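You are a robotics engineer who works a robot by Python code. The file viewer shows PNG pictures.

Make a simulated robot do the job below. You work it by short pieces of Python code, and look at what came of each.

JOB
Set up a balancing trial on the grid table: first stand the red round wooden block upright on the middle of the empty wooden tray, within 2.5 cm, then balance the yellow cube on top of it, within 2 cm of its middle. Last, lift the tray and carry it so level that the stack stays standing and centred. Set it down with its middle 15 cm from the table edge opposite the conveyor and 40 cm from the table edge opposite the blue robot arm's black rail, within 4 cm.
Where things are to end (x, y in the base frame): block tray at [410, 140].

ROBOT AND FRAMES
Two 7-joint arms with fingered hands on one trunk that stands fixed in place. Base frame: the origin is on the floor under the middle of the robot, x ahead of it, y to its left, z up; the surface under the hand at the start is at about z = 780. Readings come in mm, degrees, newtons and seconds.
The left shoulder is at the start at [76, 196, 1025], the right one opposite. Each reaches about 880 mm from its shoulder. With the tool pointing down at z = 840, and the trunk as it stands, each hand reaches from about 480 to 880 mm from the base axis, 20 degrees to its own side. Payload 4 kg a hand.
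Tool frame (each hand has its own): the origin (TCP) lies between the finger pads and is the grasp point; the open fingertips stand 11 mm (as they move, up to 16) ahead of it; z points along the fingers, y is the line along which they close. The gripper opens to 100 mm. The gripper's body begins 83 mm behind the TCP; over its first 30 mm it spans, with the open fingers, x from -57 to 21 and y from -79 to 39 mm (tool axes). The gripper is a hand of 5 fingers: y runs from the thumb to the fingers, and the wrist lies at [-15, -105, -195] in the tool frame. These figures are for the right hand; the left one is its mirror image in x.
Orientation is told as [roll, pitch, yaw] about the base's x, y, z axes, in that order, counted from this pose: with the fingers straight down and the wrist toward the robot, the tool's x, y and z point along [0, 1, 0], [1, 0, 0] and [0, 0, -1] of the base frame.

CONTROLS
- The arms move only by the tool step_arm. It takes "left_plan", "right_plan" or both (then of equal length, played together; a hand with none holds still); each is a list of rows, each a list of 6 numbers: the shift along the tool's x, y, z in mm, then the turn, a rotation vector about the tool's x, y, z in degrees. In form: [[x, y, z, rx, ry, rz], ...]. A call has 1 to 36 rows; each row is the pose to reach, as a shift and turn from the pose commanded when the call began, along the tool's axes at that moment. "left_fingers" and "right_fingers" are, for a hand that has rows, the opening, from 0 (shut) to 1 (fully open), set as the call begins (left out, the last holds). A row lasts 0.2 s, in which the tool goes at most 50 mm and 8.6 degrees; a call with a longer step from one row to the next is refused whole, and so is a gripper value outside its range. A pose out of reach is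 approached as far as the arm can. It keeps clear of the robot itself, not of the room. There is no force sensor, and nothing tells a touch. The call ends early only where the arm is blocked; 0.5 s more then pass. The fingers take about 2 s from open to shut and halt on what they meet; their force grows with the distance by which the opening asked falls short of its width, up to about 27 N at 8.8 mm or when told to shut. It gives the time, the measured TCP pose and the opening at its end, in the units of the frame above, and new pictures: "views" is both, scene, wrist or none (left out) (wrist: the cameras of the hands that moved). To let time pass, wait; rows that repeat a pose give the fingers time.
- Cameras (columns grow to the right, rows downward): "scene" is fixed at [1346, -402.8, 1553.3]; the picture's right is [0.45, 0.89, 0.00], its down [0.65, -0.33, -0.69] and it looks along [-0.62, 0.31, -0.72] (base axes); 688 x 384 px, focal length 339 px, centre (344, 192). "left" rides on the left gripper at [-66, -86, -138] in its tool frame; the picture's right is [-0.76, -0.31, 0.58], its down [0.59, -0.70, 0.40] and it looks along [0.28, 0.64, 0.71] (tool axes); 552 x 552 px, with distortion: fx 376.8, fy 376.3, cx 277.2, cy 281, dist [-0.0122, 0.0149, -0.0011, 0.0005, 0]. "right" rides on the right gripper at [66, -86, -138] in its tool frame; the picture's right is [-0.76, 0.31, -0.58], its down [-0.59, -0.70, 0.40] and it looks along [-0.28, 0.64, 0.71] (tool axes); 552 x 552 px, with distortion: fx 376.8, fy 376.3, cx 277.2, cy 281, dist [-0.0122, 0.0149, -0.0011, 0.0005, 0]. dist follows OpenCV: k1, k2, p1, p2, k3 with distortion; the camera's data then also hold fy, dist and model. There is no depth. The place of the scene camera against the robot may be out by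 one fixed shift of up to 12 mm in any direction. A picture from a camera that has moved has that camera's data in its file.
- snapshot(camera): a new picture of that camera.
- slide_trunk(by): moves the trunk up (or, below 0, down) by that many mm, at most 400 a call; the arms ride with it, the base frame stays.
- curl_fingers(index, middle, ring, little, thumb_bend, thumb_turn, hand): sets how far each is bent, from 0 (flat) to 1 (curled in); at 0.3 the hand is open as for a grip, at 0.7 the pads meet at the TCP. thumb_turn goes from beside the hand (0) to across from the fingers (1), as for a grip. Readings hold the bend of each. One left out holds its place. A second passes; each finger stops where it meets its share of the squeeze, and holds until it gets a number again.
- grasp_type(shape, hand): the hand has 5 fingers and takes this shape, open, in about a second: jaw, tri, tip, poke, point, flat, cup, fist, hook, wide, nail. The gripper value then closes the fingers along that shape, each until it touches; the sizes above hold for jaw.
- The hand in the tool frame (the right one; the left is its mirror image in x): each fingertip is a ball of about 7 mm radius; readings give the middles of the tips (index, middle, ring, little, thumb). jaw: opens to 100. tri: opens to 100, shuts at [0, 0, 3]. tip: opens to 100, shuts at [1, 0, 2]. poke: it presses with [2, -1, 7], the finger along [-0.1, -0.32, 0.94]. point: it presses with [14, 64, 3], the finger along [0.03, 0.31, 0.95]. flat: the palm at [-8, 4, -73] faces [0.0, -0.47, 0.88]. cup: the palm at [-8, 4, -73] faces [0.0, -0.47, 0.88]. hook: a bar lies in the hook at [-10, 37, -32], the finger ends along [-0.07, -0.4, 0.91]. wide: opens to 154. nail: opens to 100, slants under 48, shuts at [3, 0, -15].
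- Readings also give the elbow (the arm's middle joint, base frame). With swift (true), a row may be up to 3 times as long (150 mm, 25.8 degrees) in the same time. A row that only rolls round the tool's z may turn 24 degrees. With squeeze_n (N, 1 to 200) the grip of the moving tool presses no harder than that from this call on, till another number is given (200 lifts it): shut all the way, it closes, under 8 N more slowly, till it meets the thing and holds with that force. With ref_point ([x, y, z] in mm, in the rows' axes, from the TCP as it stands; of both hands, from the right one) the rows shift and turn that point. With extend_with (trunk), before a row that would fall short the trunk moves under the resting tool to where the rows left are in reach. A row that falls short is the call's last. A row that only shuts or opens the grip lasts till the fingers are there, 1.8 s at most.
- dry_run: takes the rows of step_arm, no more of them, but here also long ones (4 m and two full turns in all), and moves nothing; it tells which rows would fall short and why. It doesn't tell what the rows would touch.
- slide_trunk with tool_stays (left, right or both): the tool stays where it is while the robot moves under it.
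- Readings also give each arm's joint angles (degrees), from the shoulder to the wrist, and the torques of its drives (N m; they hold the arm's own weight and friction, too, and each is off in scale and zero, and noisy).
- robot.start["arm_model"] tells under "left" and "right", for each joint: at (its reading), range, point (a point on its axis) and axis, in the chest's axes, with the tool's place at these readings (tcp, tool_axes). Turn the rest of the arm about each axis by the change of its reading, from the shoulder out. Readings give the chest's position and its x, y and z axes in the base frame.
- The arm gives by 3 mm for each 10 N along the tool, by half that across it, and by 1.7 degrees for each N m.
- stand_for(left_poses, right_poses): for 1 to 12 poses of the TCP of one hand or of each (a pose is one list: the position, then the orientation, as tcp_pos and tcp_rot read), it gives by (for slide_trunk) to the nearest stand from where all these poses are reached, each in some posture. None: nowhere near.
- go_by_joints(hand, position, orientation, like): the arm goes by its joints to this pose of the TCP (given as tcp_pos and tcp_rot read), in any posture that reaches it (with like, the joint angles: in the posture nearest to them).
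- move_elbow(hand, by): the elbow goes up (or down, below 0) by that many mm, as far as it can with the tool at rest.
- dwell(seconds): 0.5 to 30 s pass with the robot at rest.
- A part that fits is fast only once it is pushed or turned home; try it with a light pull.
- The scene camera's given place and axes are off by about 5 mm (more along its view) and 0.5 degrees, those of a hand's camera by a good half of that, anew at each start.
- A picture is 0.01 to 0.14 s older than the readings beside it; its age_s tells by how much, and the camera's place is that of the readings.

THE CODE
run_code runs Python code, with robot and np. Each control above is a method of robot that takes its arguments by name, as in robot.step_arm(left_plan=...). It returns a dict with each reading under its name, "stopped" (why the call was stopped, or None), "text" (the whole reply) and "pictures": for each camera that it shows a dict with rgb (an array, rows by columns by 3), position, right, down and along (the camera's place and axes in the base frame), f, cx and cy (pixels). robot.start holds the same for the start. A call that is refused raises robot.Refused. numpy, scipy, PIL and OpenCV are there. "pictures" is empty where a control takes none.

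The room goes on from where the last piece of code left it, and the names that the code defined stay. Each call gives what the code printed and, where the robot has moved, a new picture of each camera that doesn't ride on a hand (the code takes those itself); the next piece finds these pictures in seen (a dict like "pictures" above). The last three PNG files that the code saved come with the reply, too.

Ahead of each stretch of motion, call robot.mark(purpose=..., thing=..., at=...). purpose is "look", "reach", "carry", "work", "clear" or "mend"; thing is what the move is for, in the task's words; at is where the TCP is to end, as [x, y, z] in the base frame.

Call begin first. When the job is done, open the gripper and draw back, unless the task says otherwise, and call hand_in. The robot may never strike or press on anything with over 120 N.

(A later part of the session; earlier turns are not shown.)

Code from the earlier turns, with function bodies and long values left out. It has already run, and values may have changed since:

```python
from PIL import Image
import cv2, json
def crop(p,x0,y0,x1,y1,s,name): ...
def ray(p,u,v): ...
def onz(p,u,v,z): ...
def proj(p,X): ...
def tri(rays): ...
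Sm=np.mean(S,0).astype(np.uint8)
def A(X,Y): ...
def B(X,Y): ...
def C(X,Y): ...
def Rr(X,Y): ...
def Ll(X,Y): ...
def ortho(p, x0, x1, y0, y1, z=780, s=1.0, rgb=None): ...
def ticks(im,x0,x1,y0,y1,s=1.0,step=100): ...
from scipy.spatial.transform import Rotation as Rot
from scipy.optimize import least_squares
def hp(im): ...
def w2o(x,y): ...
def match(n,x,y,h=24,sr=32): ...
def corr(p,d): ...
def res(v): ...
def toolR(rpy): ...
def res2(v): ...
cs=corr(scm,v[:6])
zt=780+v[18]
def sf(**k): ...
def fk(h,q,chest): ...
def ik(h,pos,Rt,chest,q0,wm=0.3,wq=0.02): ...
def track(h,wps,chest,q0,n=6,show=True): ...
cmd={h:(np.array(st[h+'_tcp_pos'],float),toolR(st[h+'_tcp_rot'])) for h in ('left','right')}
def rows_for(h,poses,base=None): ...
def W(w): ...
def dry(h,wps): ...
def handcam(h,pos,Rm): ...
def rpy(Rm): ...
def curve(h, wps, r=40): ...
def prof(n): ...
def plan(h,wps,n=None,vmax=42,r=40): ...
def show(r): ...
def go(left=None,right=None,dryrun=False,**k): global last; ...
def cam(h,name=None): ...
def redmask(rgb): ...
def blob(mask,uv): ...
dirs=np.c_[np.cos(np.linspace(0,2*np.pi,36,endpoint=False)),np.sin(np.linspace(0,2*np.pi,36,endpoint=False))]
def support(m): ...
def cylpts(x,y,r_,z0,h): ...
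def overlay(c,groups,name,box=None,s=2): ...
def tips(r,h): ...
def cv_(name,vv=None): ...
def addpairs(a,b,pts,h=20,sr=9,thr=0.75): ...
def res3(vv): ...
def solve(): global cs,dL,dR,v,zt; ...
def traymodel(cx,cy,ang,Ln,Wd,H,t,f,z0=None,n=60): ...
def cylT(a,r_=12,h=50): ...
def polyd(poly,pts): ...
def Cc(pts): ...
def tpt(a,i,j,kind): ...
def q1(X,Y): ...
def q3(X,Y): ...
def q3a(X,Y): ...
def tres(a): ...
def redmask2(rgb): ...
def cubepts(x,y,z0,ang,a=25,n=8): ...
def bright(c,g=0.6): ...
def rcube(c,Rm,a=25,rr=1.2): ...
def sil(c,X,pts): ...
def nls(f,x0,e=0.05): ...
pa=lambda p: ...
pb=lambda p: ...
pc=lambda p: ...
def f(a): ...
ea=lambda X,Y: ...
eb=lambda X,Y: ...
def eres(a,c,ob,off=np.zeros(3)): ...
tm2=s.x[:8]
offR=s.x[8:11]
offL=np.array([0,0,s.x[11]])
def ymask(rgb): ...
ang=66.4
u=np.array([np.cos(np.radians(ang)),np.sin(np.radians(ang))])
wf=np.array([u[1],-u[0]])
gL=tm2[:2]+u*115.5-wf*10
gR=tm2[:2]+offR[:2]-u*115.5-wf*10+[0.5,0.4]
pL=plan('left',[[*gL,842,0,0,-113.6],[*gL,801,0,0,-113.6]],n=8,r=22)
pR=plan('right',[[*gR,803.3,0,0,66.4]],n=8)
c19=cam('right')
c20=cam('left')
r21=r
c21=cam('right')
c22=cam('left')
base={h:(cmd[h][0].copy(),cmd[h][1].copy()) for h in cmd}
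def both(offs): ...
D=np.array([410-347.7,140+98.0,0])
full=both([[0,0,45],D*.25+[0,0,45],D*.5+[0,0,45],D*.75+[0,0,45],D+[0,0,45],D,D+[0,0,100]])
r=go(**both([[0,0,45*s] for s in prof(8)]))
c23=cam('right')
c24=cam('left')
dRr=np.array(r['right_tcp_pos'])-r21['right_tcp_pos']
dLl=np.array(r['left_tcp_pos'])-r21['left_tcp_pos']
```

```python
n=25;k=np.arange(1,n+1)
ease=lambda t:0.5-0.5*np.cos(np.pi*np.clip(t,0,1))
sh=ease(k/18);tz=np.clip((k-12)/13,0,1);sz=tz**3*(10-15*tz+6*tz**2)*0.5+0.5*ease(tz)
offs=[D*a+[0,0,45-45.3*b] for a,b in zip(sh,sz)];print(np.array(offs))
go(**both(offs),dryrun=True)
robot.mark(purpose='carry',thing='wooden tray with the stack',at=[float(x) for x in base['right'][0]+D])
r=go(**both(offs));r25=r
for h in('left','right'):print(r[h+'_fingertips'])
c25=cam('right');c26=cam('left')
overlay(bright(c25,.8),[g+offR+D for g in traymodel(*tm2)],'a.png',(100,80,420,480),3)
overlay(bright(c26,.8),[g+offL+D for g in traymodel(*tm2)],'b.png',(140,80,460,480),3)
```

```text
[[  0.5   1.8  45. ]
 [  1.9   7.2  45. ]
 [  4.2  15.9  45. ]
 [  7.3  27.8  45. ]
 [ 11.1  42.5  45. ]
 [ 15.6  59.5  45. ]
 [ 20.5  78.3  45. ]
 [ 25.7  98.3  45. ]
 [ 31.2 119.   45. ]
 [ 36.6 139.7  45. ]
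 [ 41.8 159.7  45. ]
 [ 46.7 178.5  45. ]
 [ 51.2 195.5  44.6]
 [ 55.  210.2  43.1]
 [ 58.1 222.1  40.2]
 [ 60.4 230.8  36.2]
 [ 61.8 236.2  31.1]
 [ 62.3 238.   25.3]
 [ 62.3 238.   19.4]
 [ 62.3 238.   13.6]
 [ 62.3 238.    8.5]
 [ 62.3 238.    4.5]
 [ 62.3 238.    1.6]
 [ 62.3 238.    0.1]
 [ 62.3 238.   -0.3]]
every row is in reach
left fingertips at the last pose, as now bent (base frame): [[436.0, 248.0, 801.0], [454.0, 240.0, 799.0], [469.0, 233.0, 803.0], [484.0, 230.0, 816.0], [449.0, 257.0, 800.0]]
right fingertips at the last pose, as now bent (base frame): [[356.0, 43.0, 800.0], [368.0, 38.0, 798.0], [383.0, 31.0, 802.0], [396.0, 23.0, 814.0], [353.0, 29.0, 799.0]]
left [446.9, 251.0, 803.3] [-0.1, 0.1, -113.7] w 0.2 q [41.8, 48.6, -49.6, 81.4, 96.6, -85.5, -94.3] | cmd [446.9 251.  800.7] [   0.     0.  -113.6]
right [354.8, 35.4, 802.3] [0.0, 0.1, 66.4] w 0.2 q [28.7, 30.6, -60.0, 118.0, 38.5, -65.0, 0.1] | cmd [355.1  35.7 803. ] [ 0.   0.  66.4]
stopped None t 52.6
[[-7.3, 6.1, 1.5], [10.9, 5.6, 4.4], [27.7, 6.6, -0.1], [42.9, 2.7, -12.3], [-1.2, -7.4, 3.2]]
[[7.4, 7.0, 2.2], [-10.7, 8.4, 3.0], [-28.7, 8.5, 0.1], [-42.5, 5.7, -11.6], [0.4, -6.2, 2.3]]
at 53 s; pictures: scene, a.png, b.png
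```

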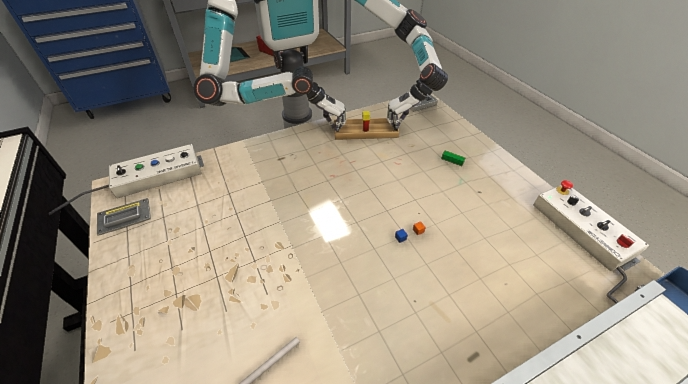

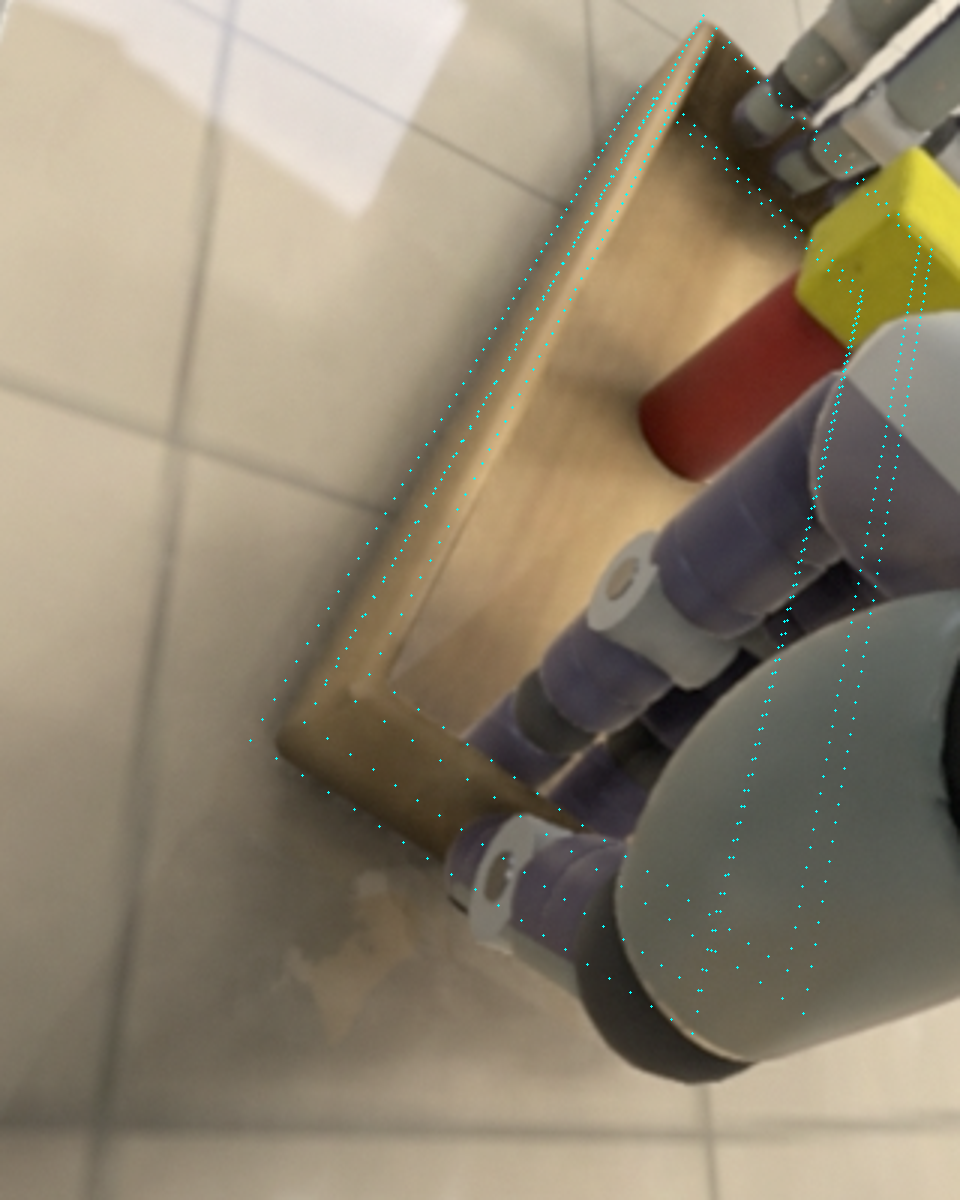

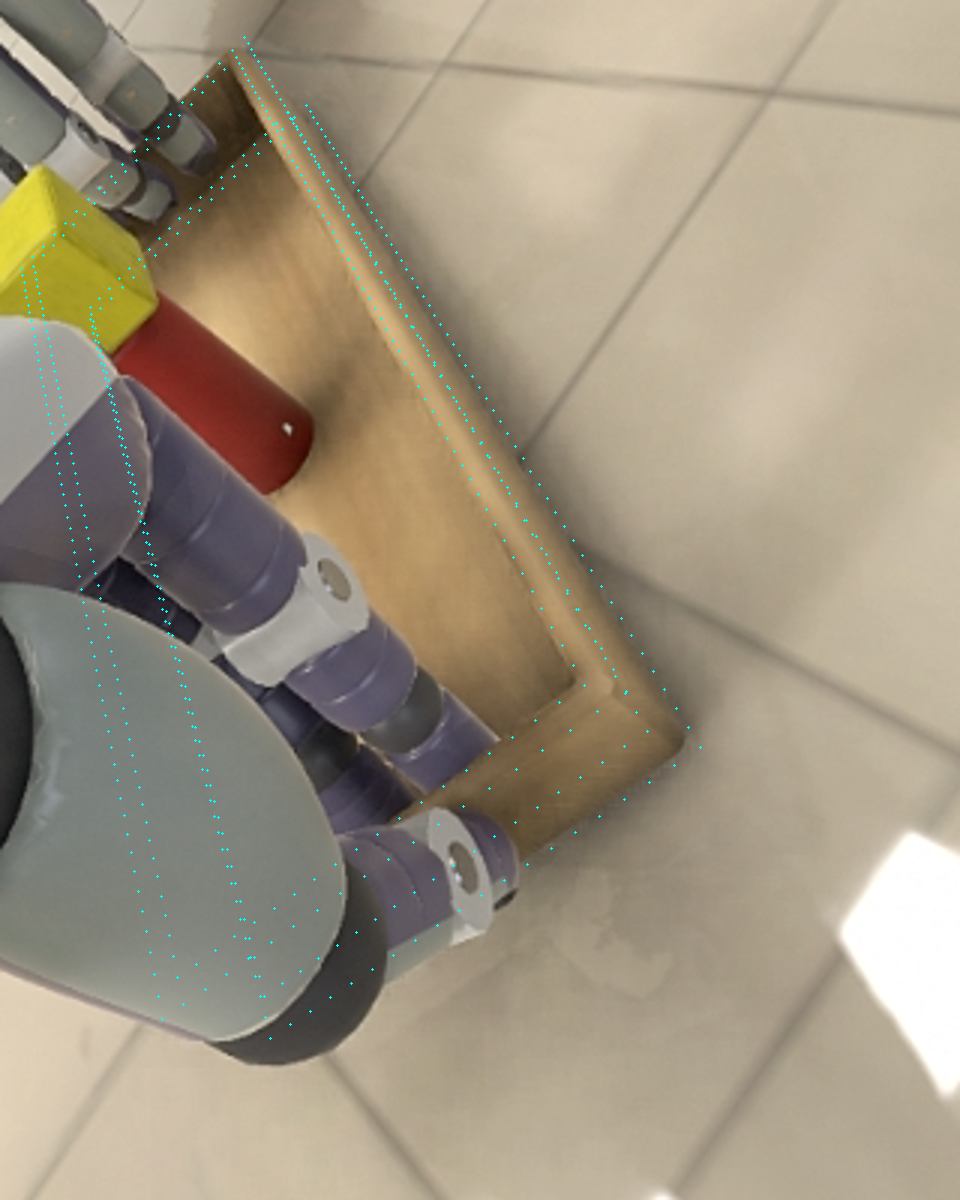

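```python
eL=np.r_[cmd['left'][0][:2]+u*55,925];eR=np.r_[cmd['right'][0][:2]-u*55,925]
robot.mark(purpose='clear',thing='wooden tray',at=[float(x) for x in eR])
r=go(left=[cmd['left']],right=[cmd['right']],left_fingers=0.4,right_fingers=0.4)
for h in('left','right'):print(r[h+'_fingertips'])
assert min(r['left_grip_width'],r['right_grip_width'])>28
pL=plan('left',[[*cmd['left'][0][:2],860,0,0,-113.6],[*eL,0,0,-113.6]],n=9,r=25)
pR=plan('right',[[*cmd['right'][0][:2],860,0,0,66.4],[*eR,0,0,66.4]],n=9,r=25)
go(left=pL,right=pR,dryrun=True)
r=go(left=pL,right=pR);r27=r
c27=cam('right');c28=cam('left');c29=cam('scene')
overlay(c27,[g+offR+D for g in traymodel(*tm2)],'a.png',(120,100,400,440),3)
overlay(c28,[g+offL+D for g in traymodel(*tm2)],'b.png',(160,100,440,440),3)
overlay(c29,[g+D for g in traymodel(*tm2,n=24)],'c.png',(315,90,425,155),10)
```

```text
left [446.9, 251.0, 803.6] [-0.1, 0.1, -113.6] w 38.3 q [41.8, 48.6, -49.5, 81.5, 96.7, -85.5, -94.2] | cmd [446.9 251.  800.7] [   0.     0.  -113.6]
right [354.3, 35.5, 802.0] [0.0, 0.2, 66.4] w 39.1 q [28.7, 30.6, -60.1, 118.0, 38.4, -65.0, 0.1] | cmd [355.1  35.7 803. ] [ 0.   0.  66.4]
stopped None t 54.4
[[-6.1, 25.9, 3.8], [11.0, 27.7, 4.2], [28.2, 28.0, -0.2], [42.8, 29.6, -12.1], [-0.4, -27.1, 2.5]]
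[[6.0, 28.2, 3.8], [-11.4, 27.2, 3.3], [-28.4, 28.3, 0.6], [-43.5, 28.6, -11.5], [0.0, -28.5, 2.7]]
every row is in reach
left fingertips at the last pose, as now bent (base frame): [[452.0, 279.0, 924.0], [468.0, 271.0, 924.0], [483.0, 264.0, 928.0], [496.0, 257.0, 940.0], [479.0, 326.0, 925.0]]
right fingertips at the last pose, as now bent (base frame): [[338.0, 13.0, 920.0], [353.0, 5.0, 920.0], [369.0, -1.0, 923.0], [383.0, -6.0, 936.0], [321.0, -41.0, 921.0]]
left [468.0, 300.2, 927.4] [-0.1, 0.1, -113.6] w 38.7 q [51.4, 53.7, -44.1, 82.4, 102.9, -98.9, -90.5] | cmd [468.9 301.4 925. ] [   0.     0.  -113.6]
right [332.3, -15.0, 925.0] [0.1, 0.1, 66.4] w 39.1 q [35.3, 38.9, -51.0, 136.8, 51.3, -78.9, 7.7] | cmd [333.1 -14.7 925. ] [ 0.   0.  66.4]
stopped None t 56.7
at 57 s; pictures: scene, a.png, b.png, c.png
```

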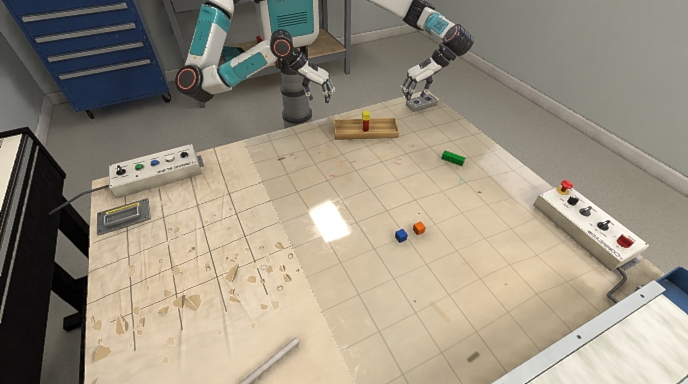

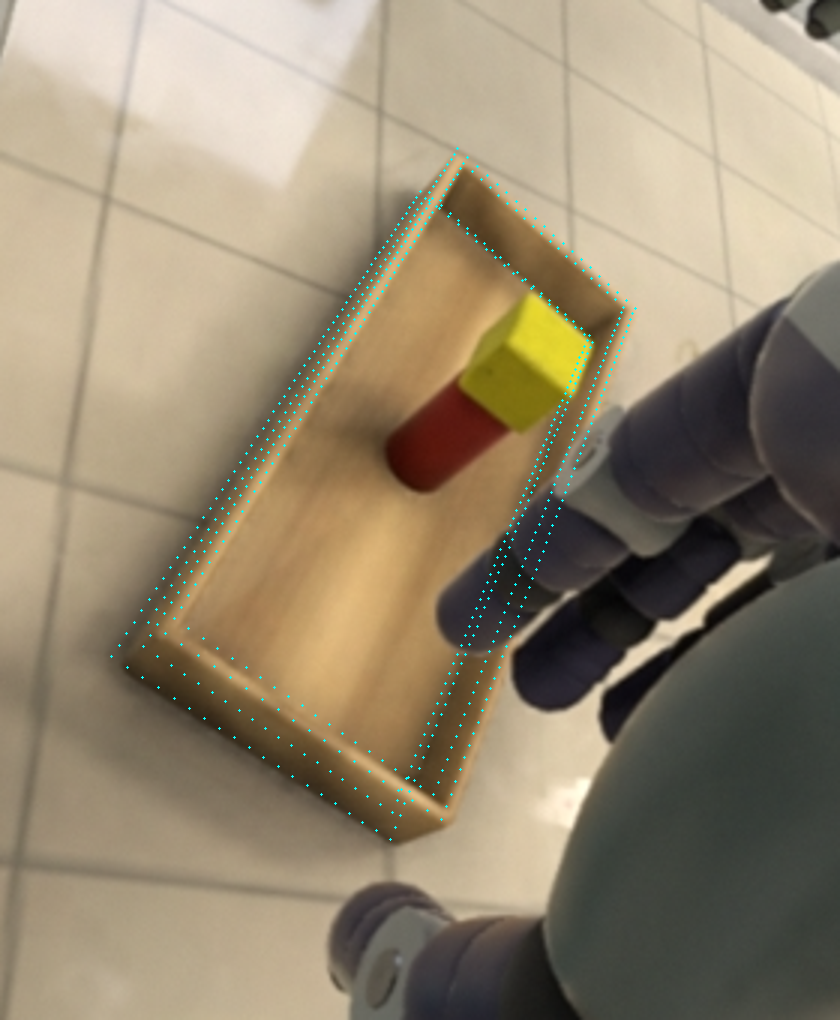

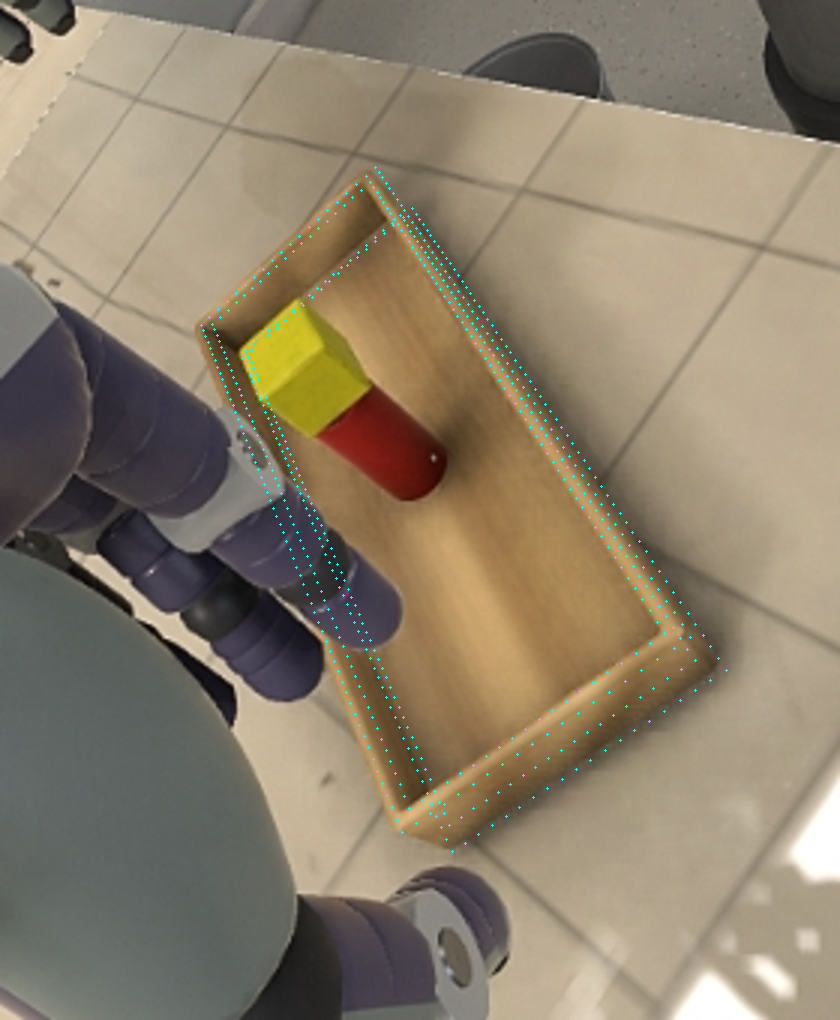

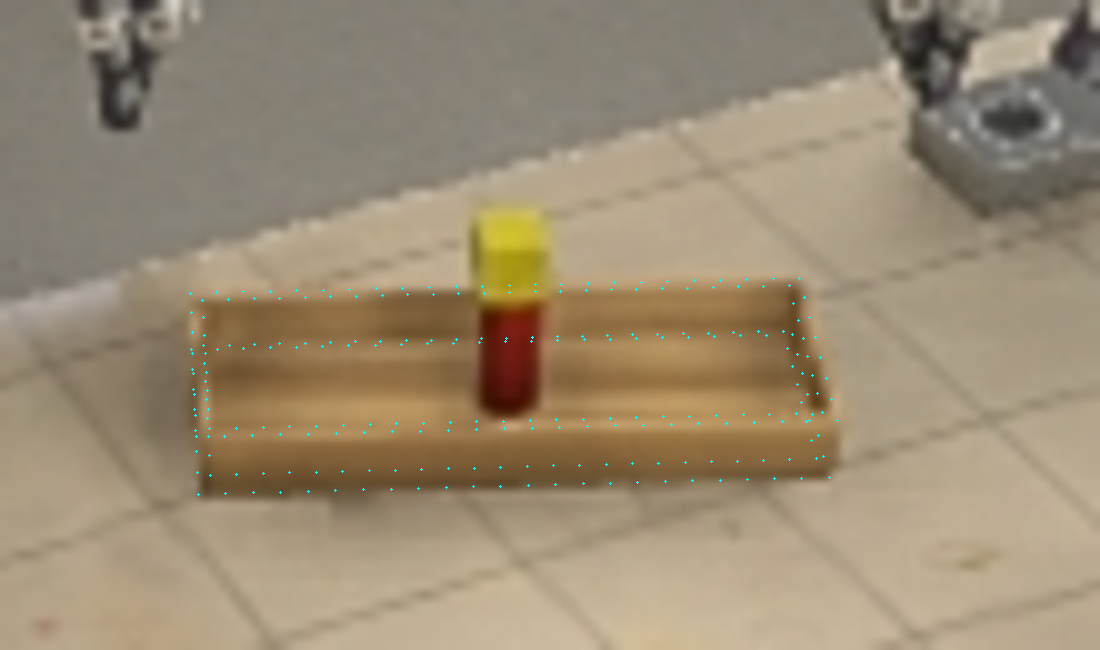

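```python
for nm,c,cu,cy in (('left',c28,(262,222),(290,250)),('right',c27,(295,220),(268,245))):
    sy=support(blob(ymask(c['rgb']),np.array(cu)))
    s=least_squares(lambda a:(proj(c,rcube(np.array([a[0],a[1],850.0]),Rot.from_euler('z',a[2],degrees=True).as_matrix()))@dirs.T).max(0)-sy,[410,140,66],loss='soft_l1')
    sr=support(blob(redmask2(c['rgb']),np.array(cy)))
    ax=proj(c,[410,140,787])[0]-proj(c,[410,140,837])[0];ax/=np.linalg.norm(ax);sel=dirs@ax>0.05
    s2=least_squares(lambda a:((proj(c,cylpts(a[0],a[1],12.1,787.2,50.2))@dirs.T).max(0)-sr)[sel],[410,140],loss='soft_l1')
    print(nm,'cube',s.x,'block',s2.x)
print('near edge',onz(c28,160+420/3,100+68/3,zt),onz(c28,160+800/3,100+135/3,zt),'left edge',onz(cs,1000/2,292/2,zt))
d=np.abs(cv2.GaussianBlur(c29['rgb'].astype(np.float32),(0,0),1)-cv2.GaussianBlur(Sm.astype(np.float32),(0,0),1)).max(2)
Image.fromarray(np.clip(d*3,0,255).astype(np.uint8)).resize((1376,768)).save('a.png')
```

```text
left cube [407.7 135.3  69. ] block [409.9 138.7]
right cube [409.4 135.9  66.9] block [411.3 137.4]
near edge [257.4  -0.5 780.3] [257.3 188.9 780.3] left edge [708.5 542.5 780.3]
at 57 s; pictures: a.png
```

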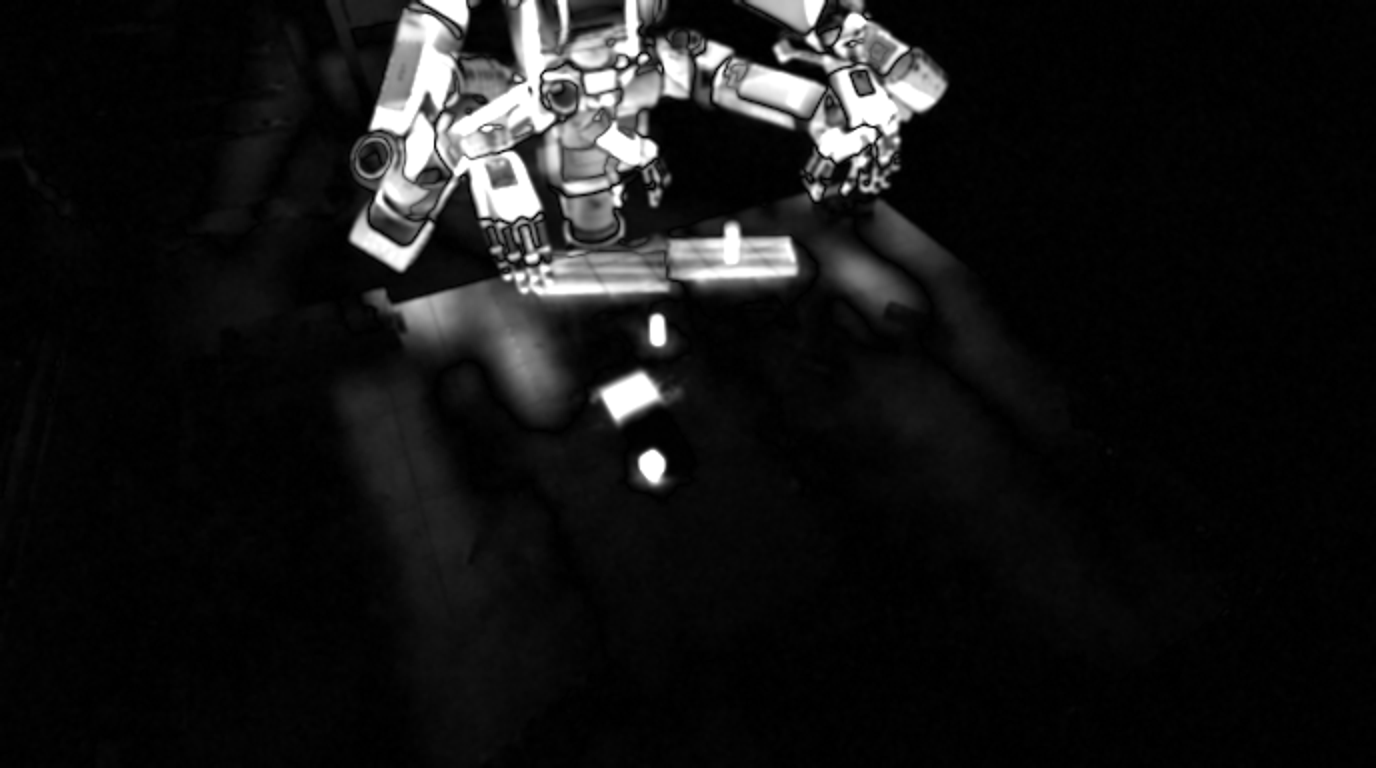

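Request:
hand_in()

```text
Handed in.
```

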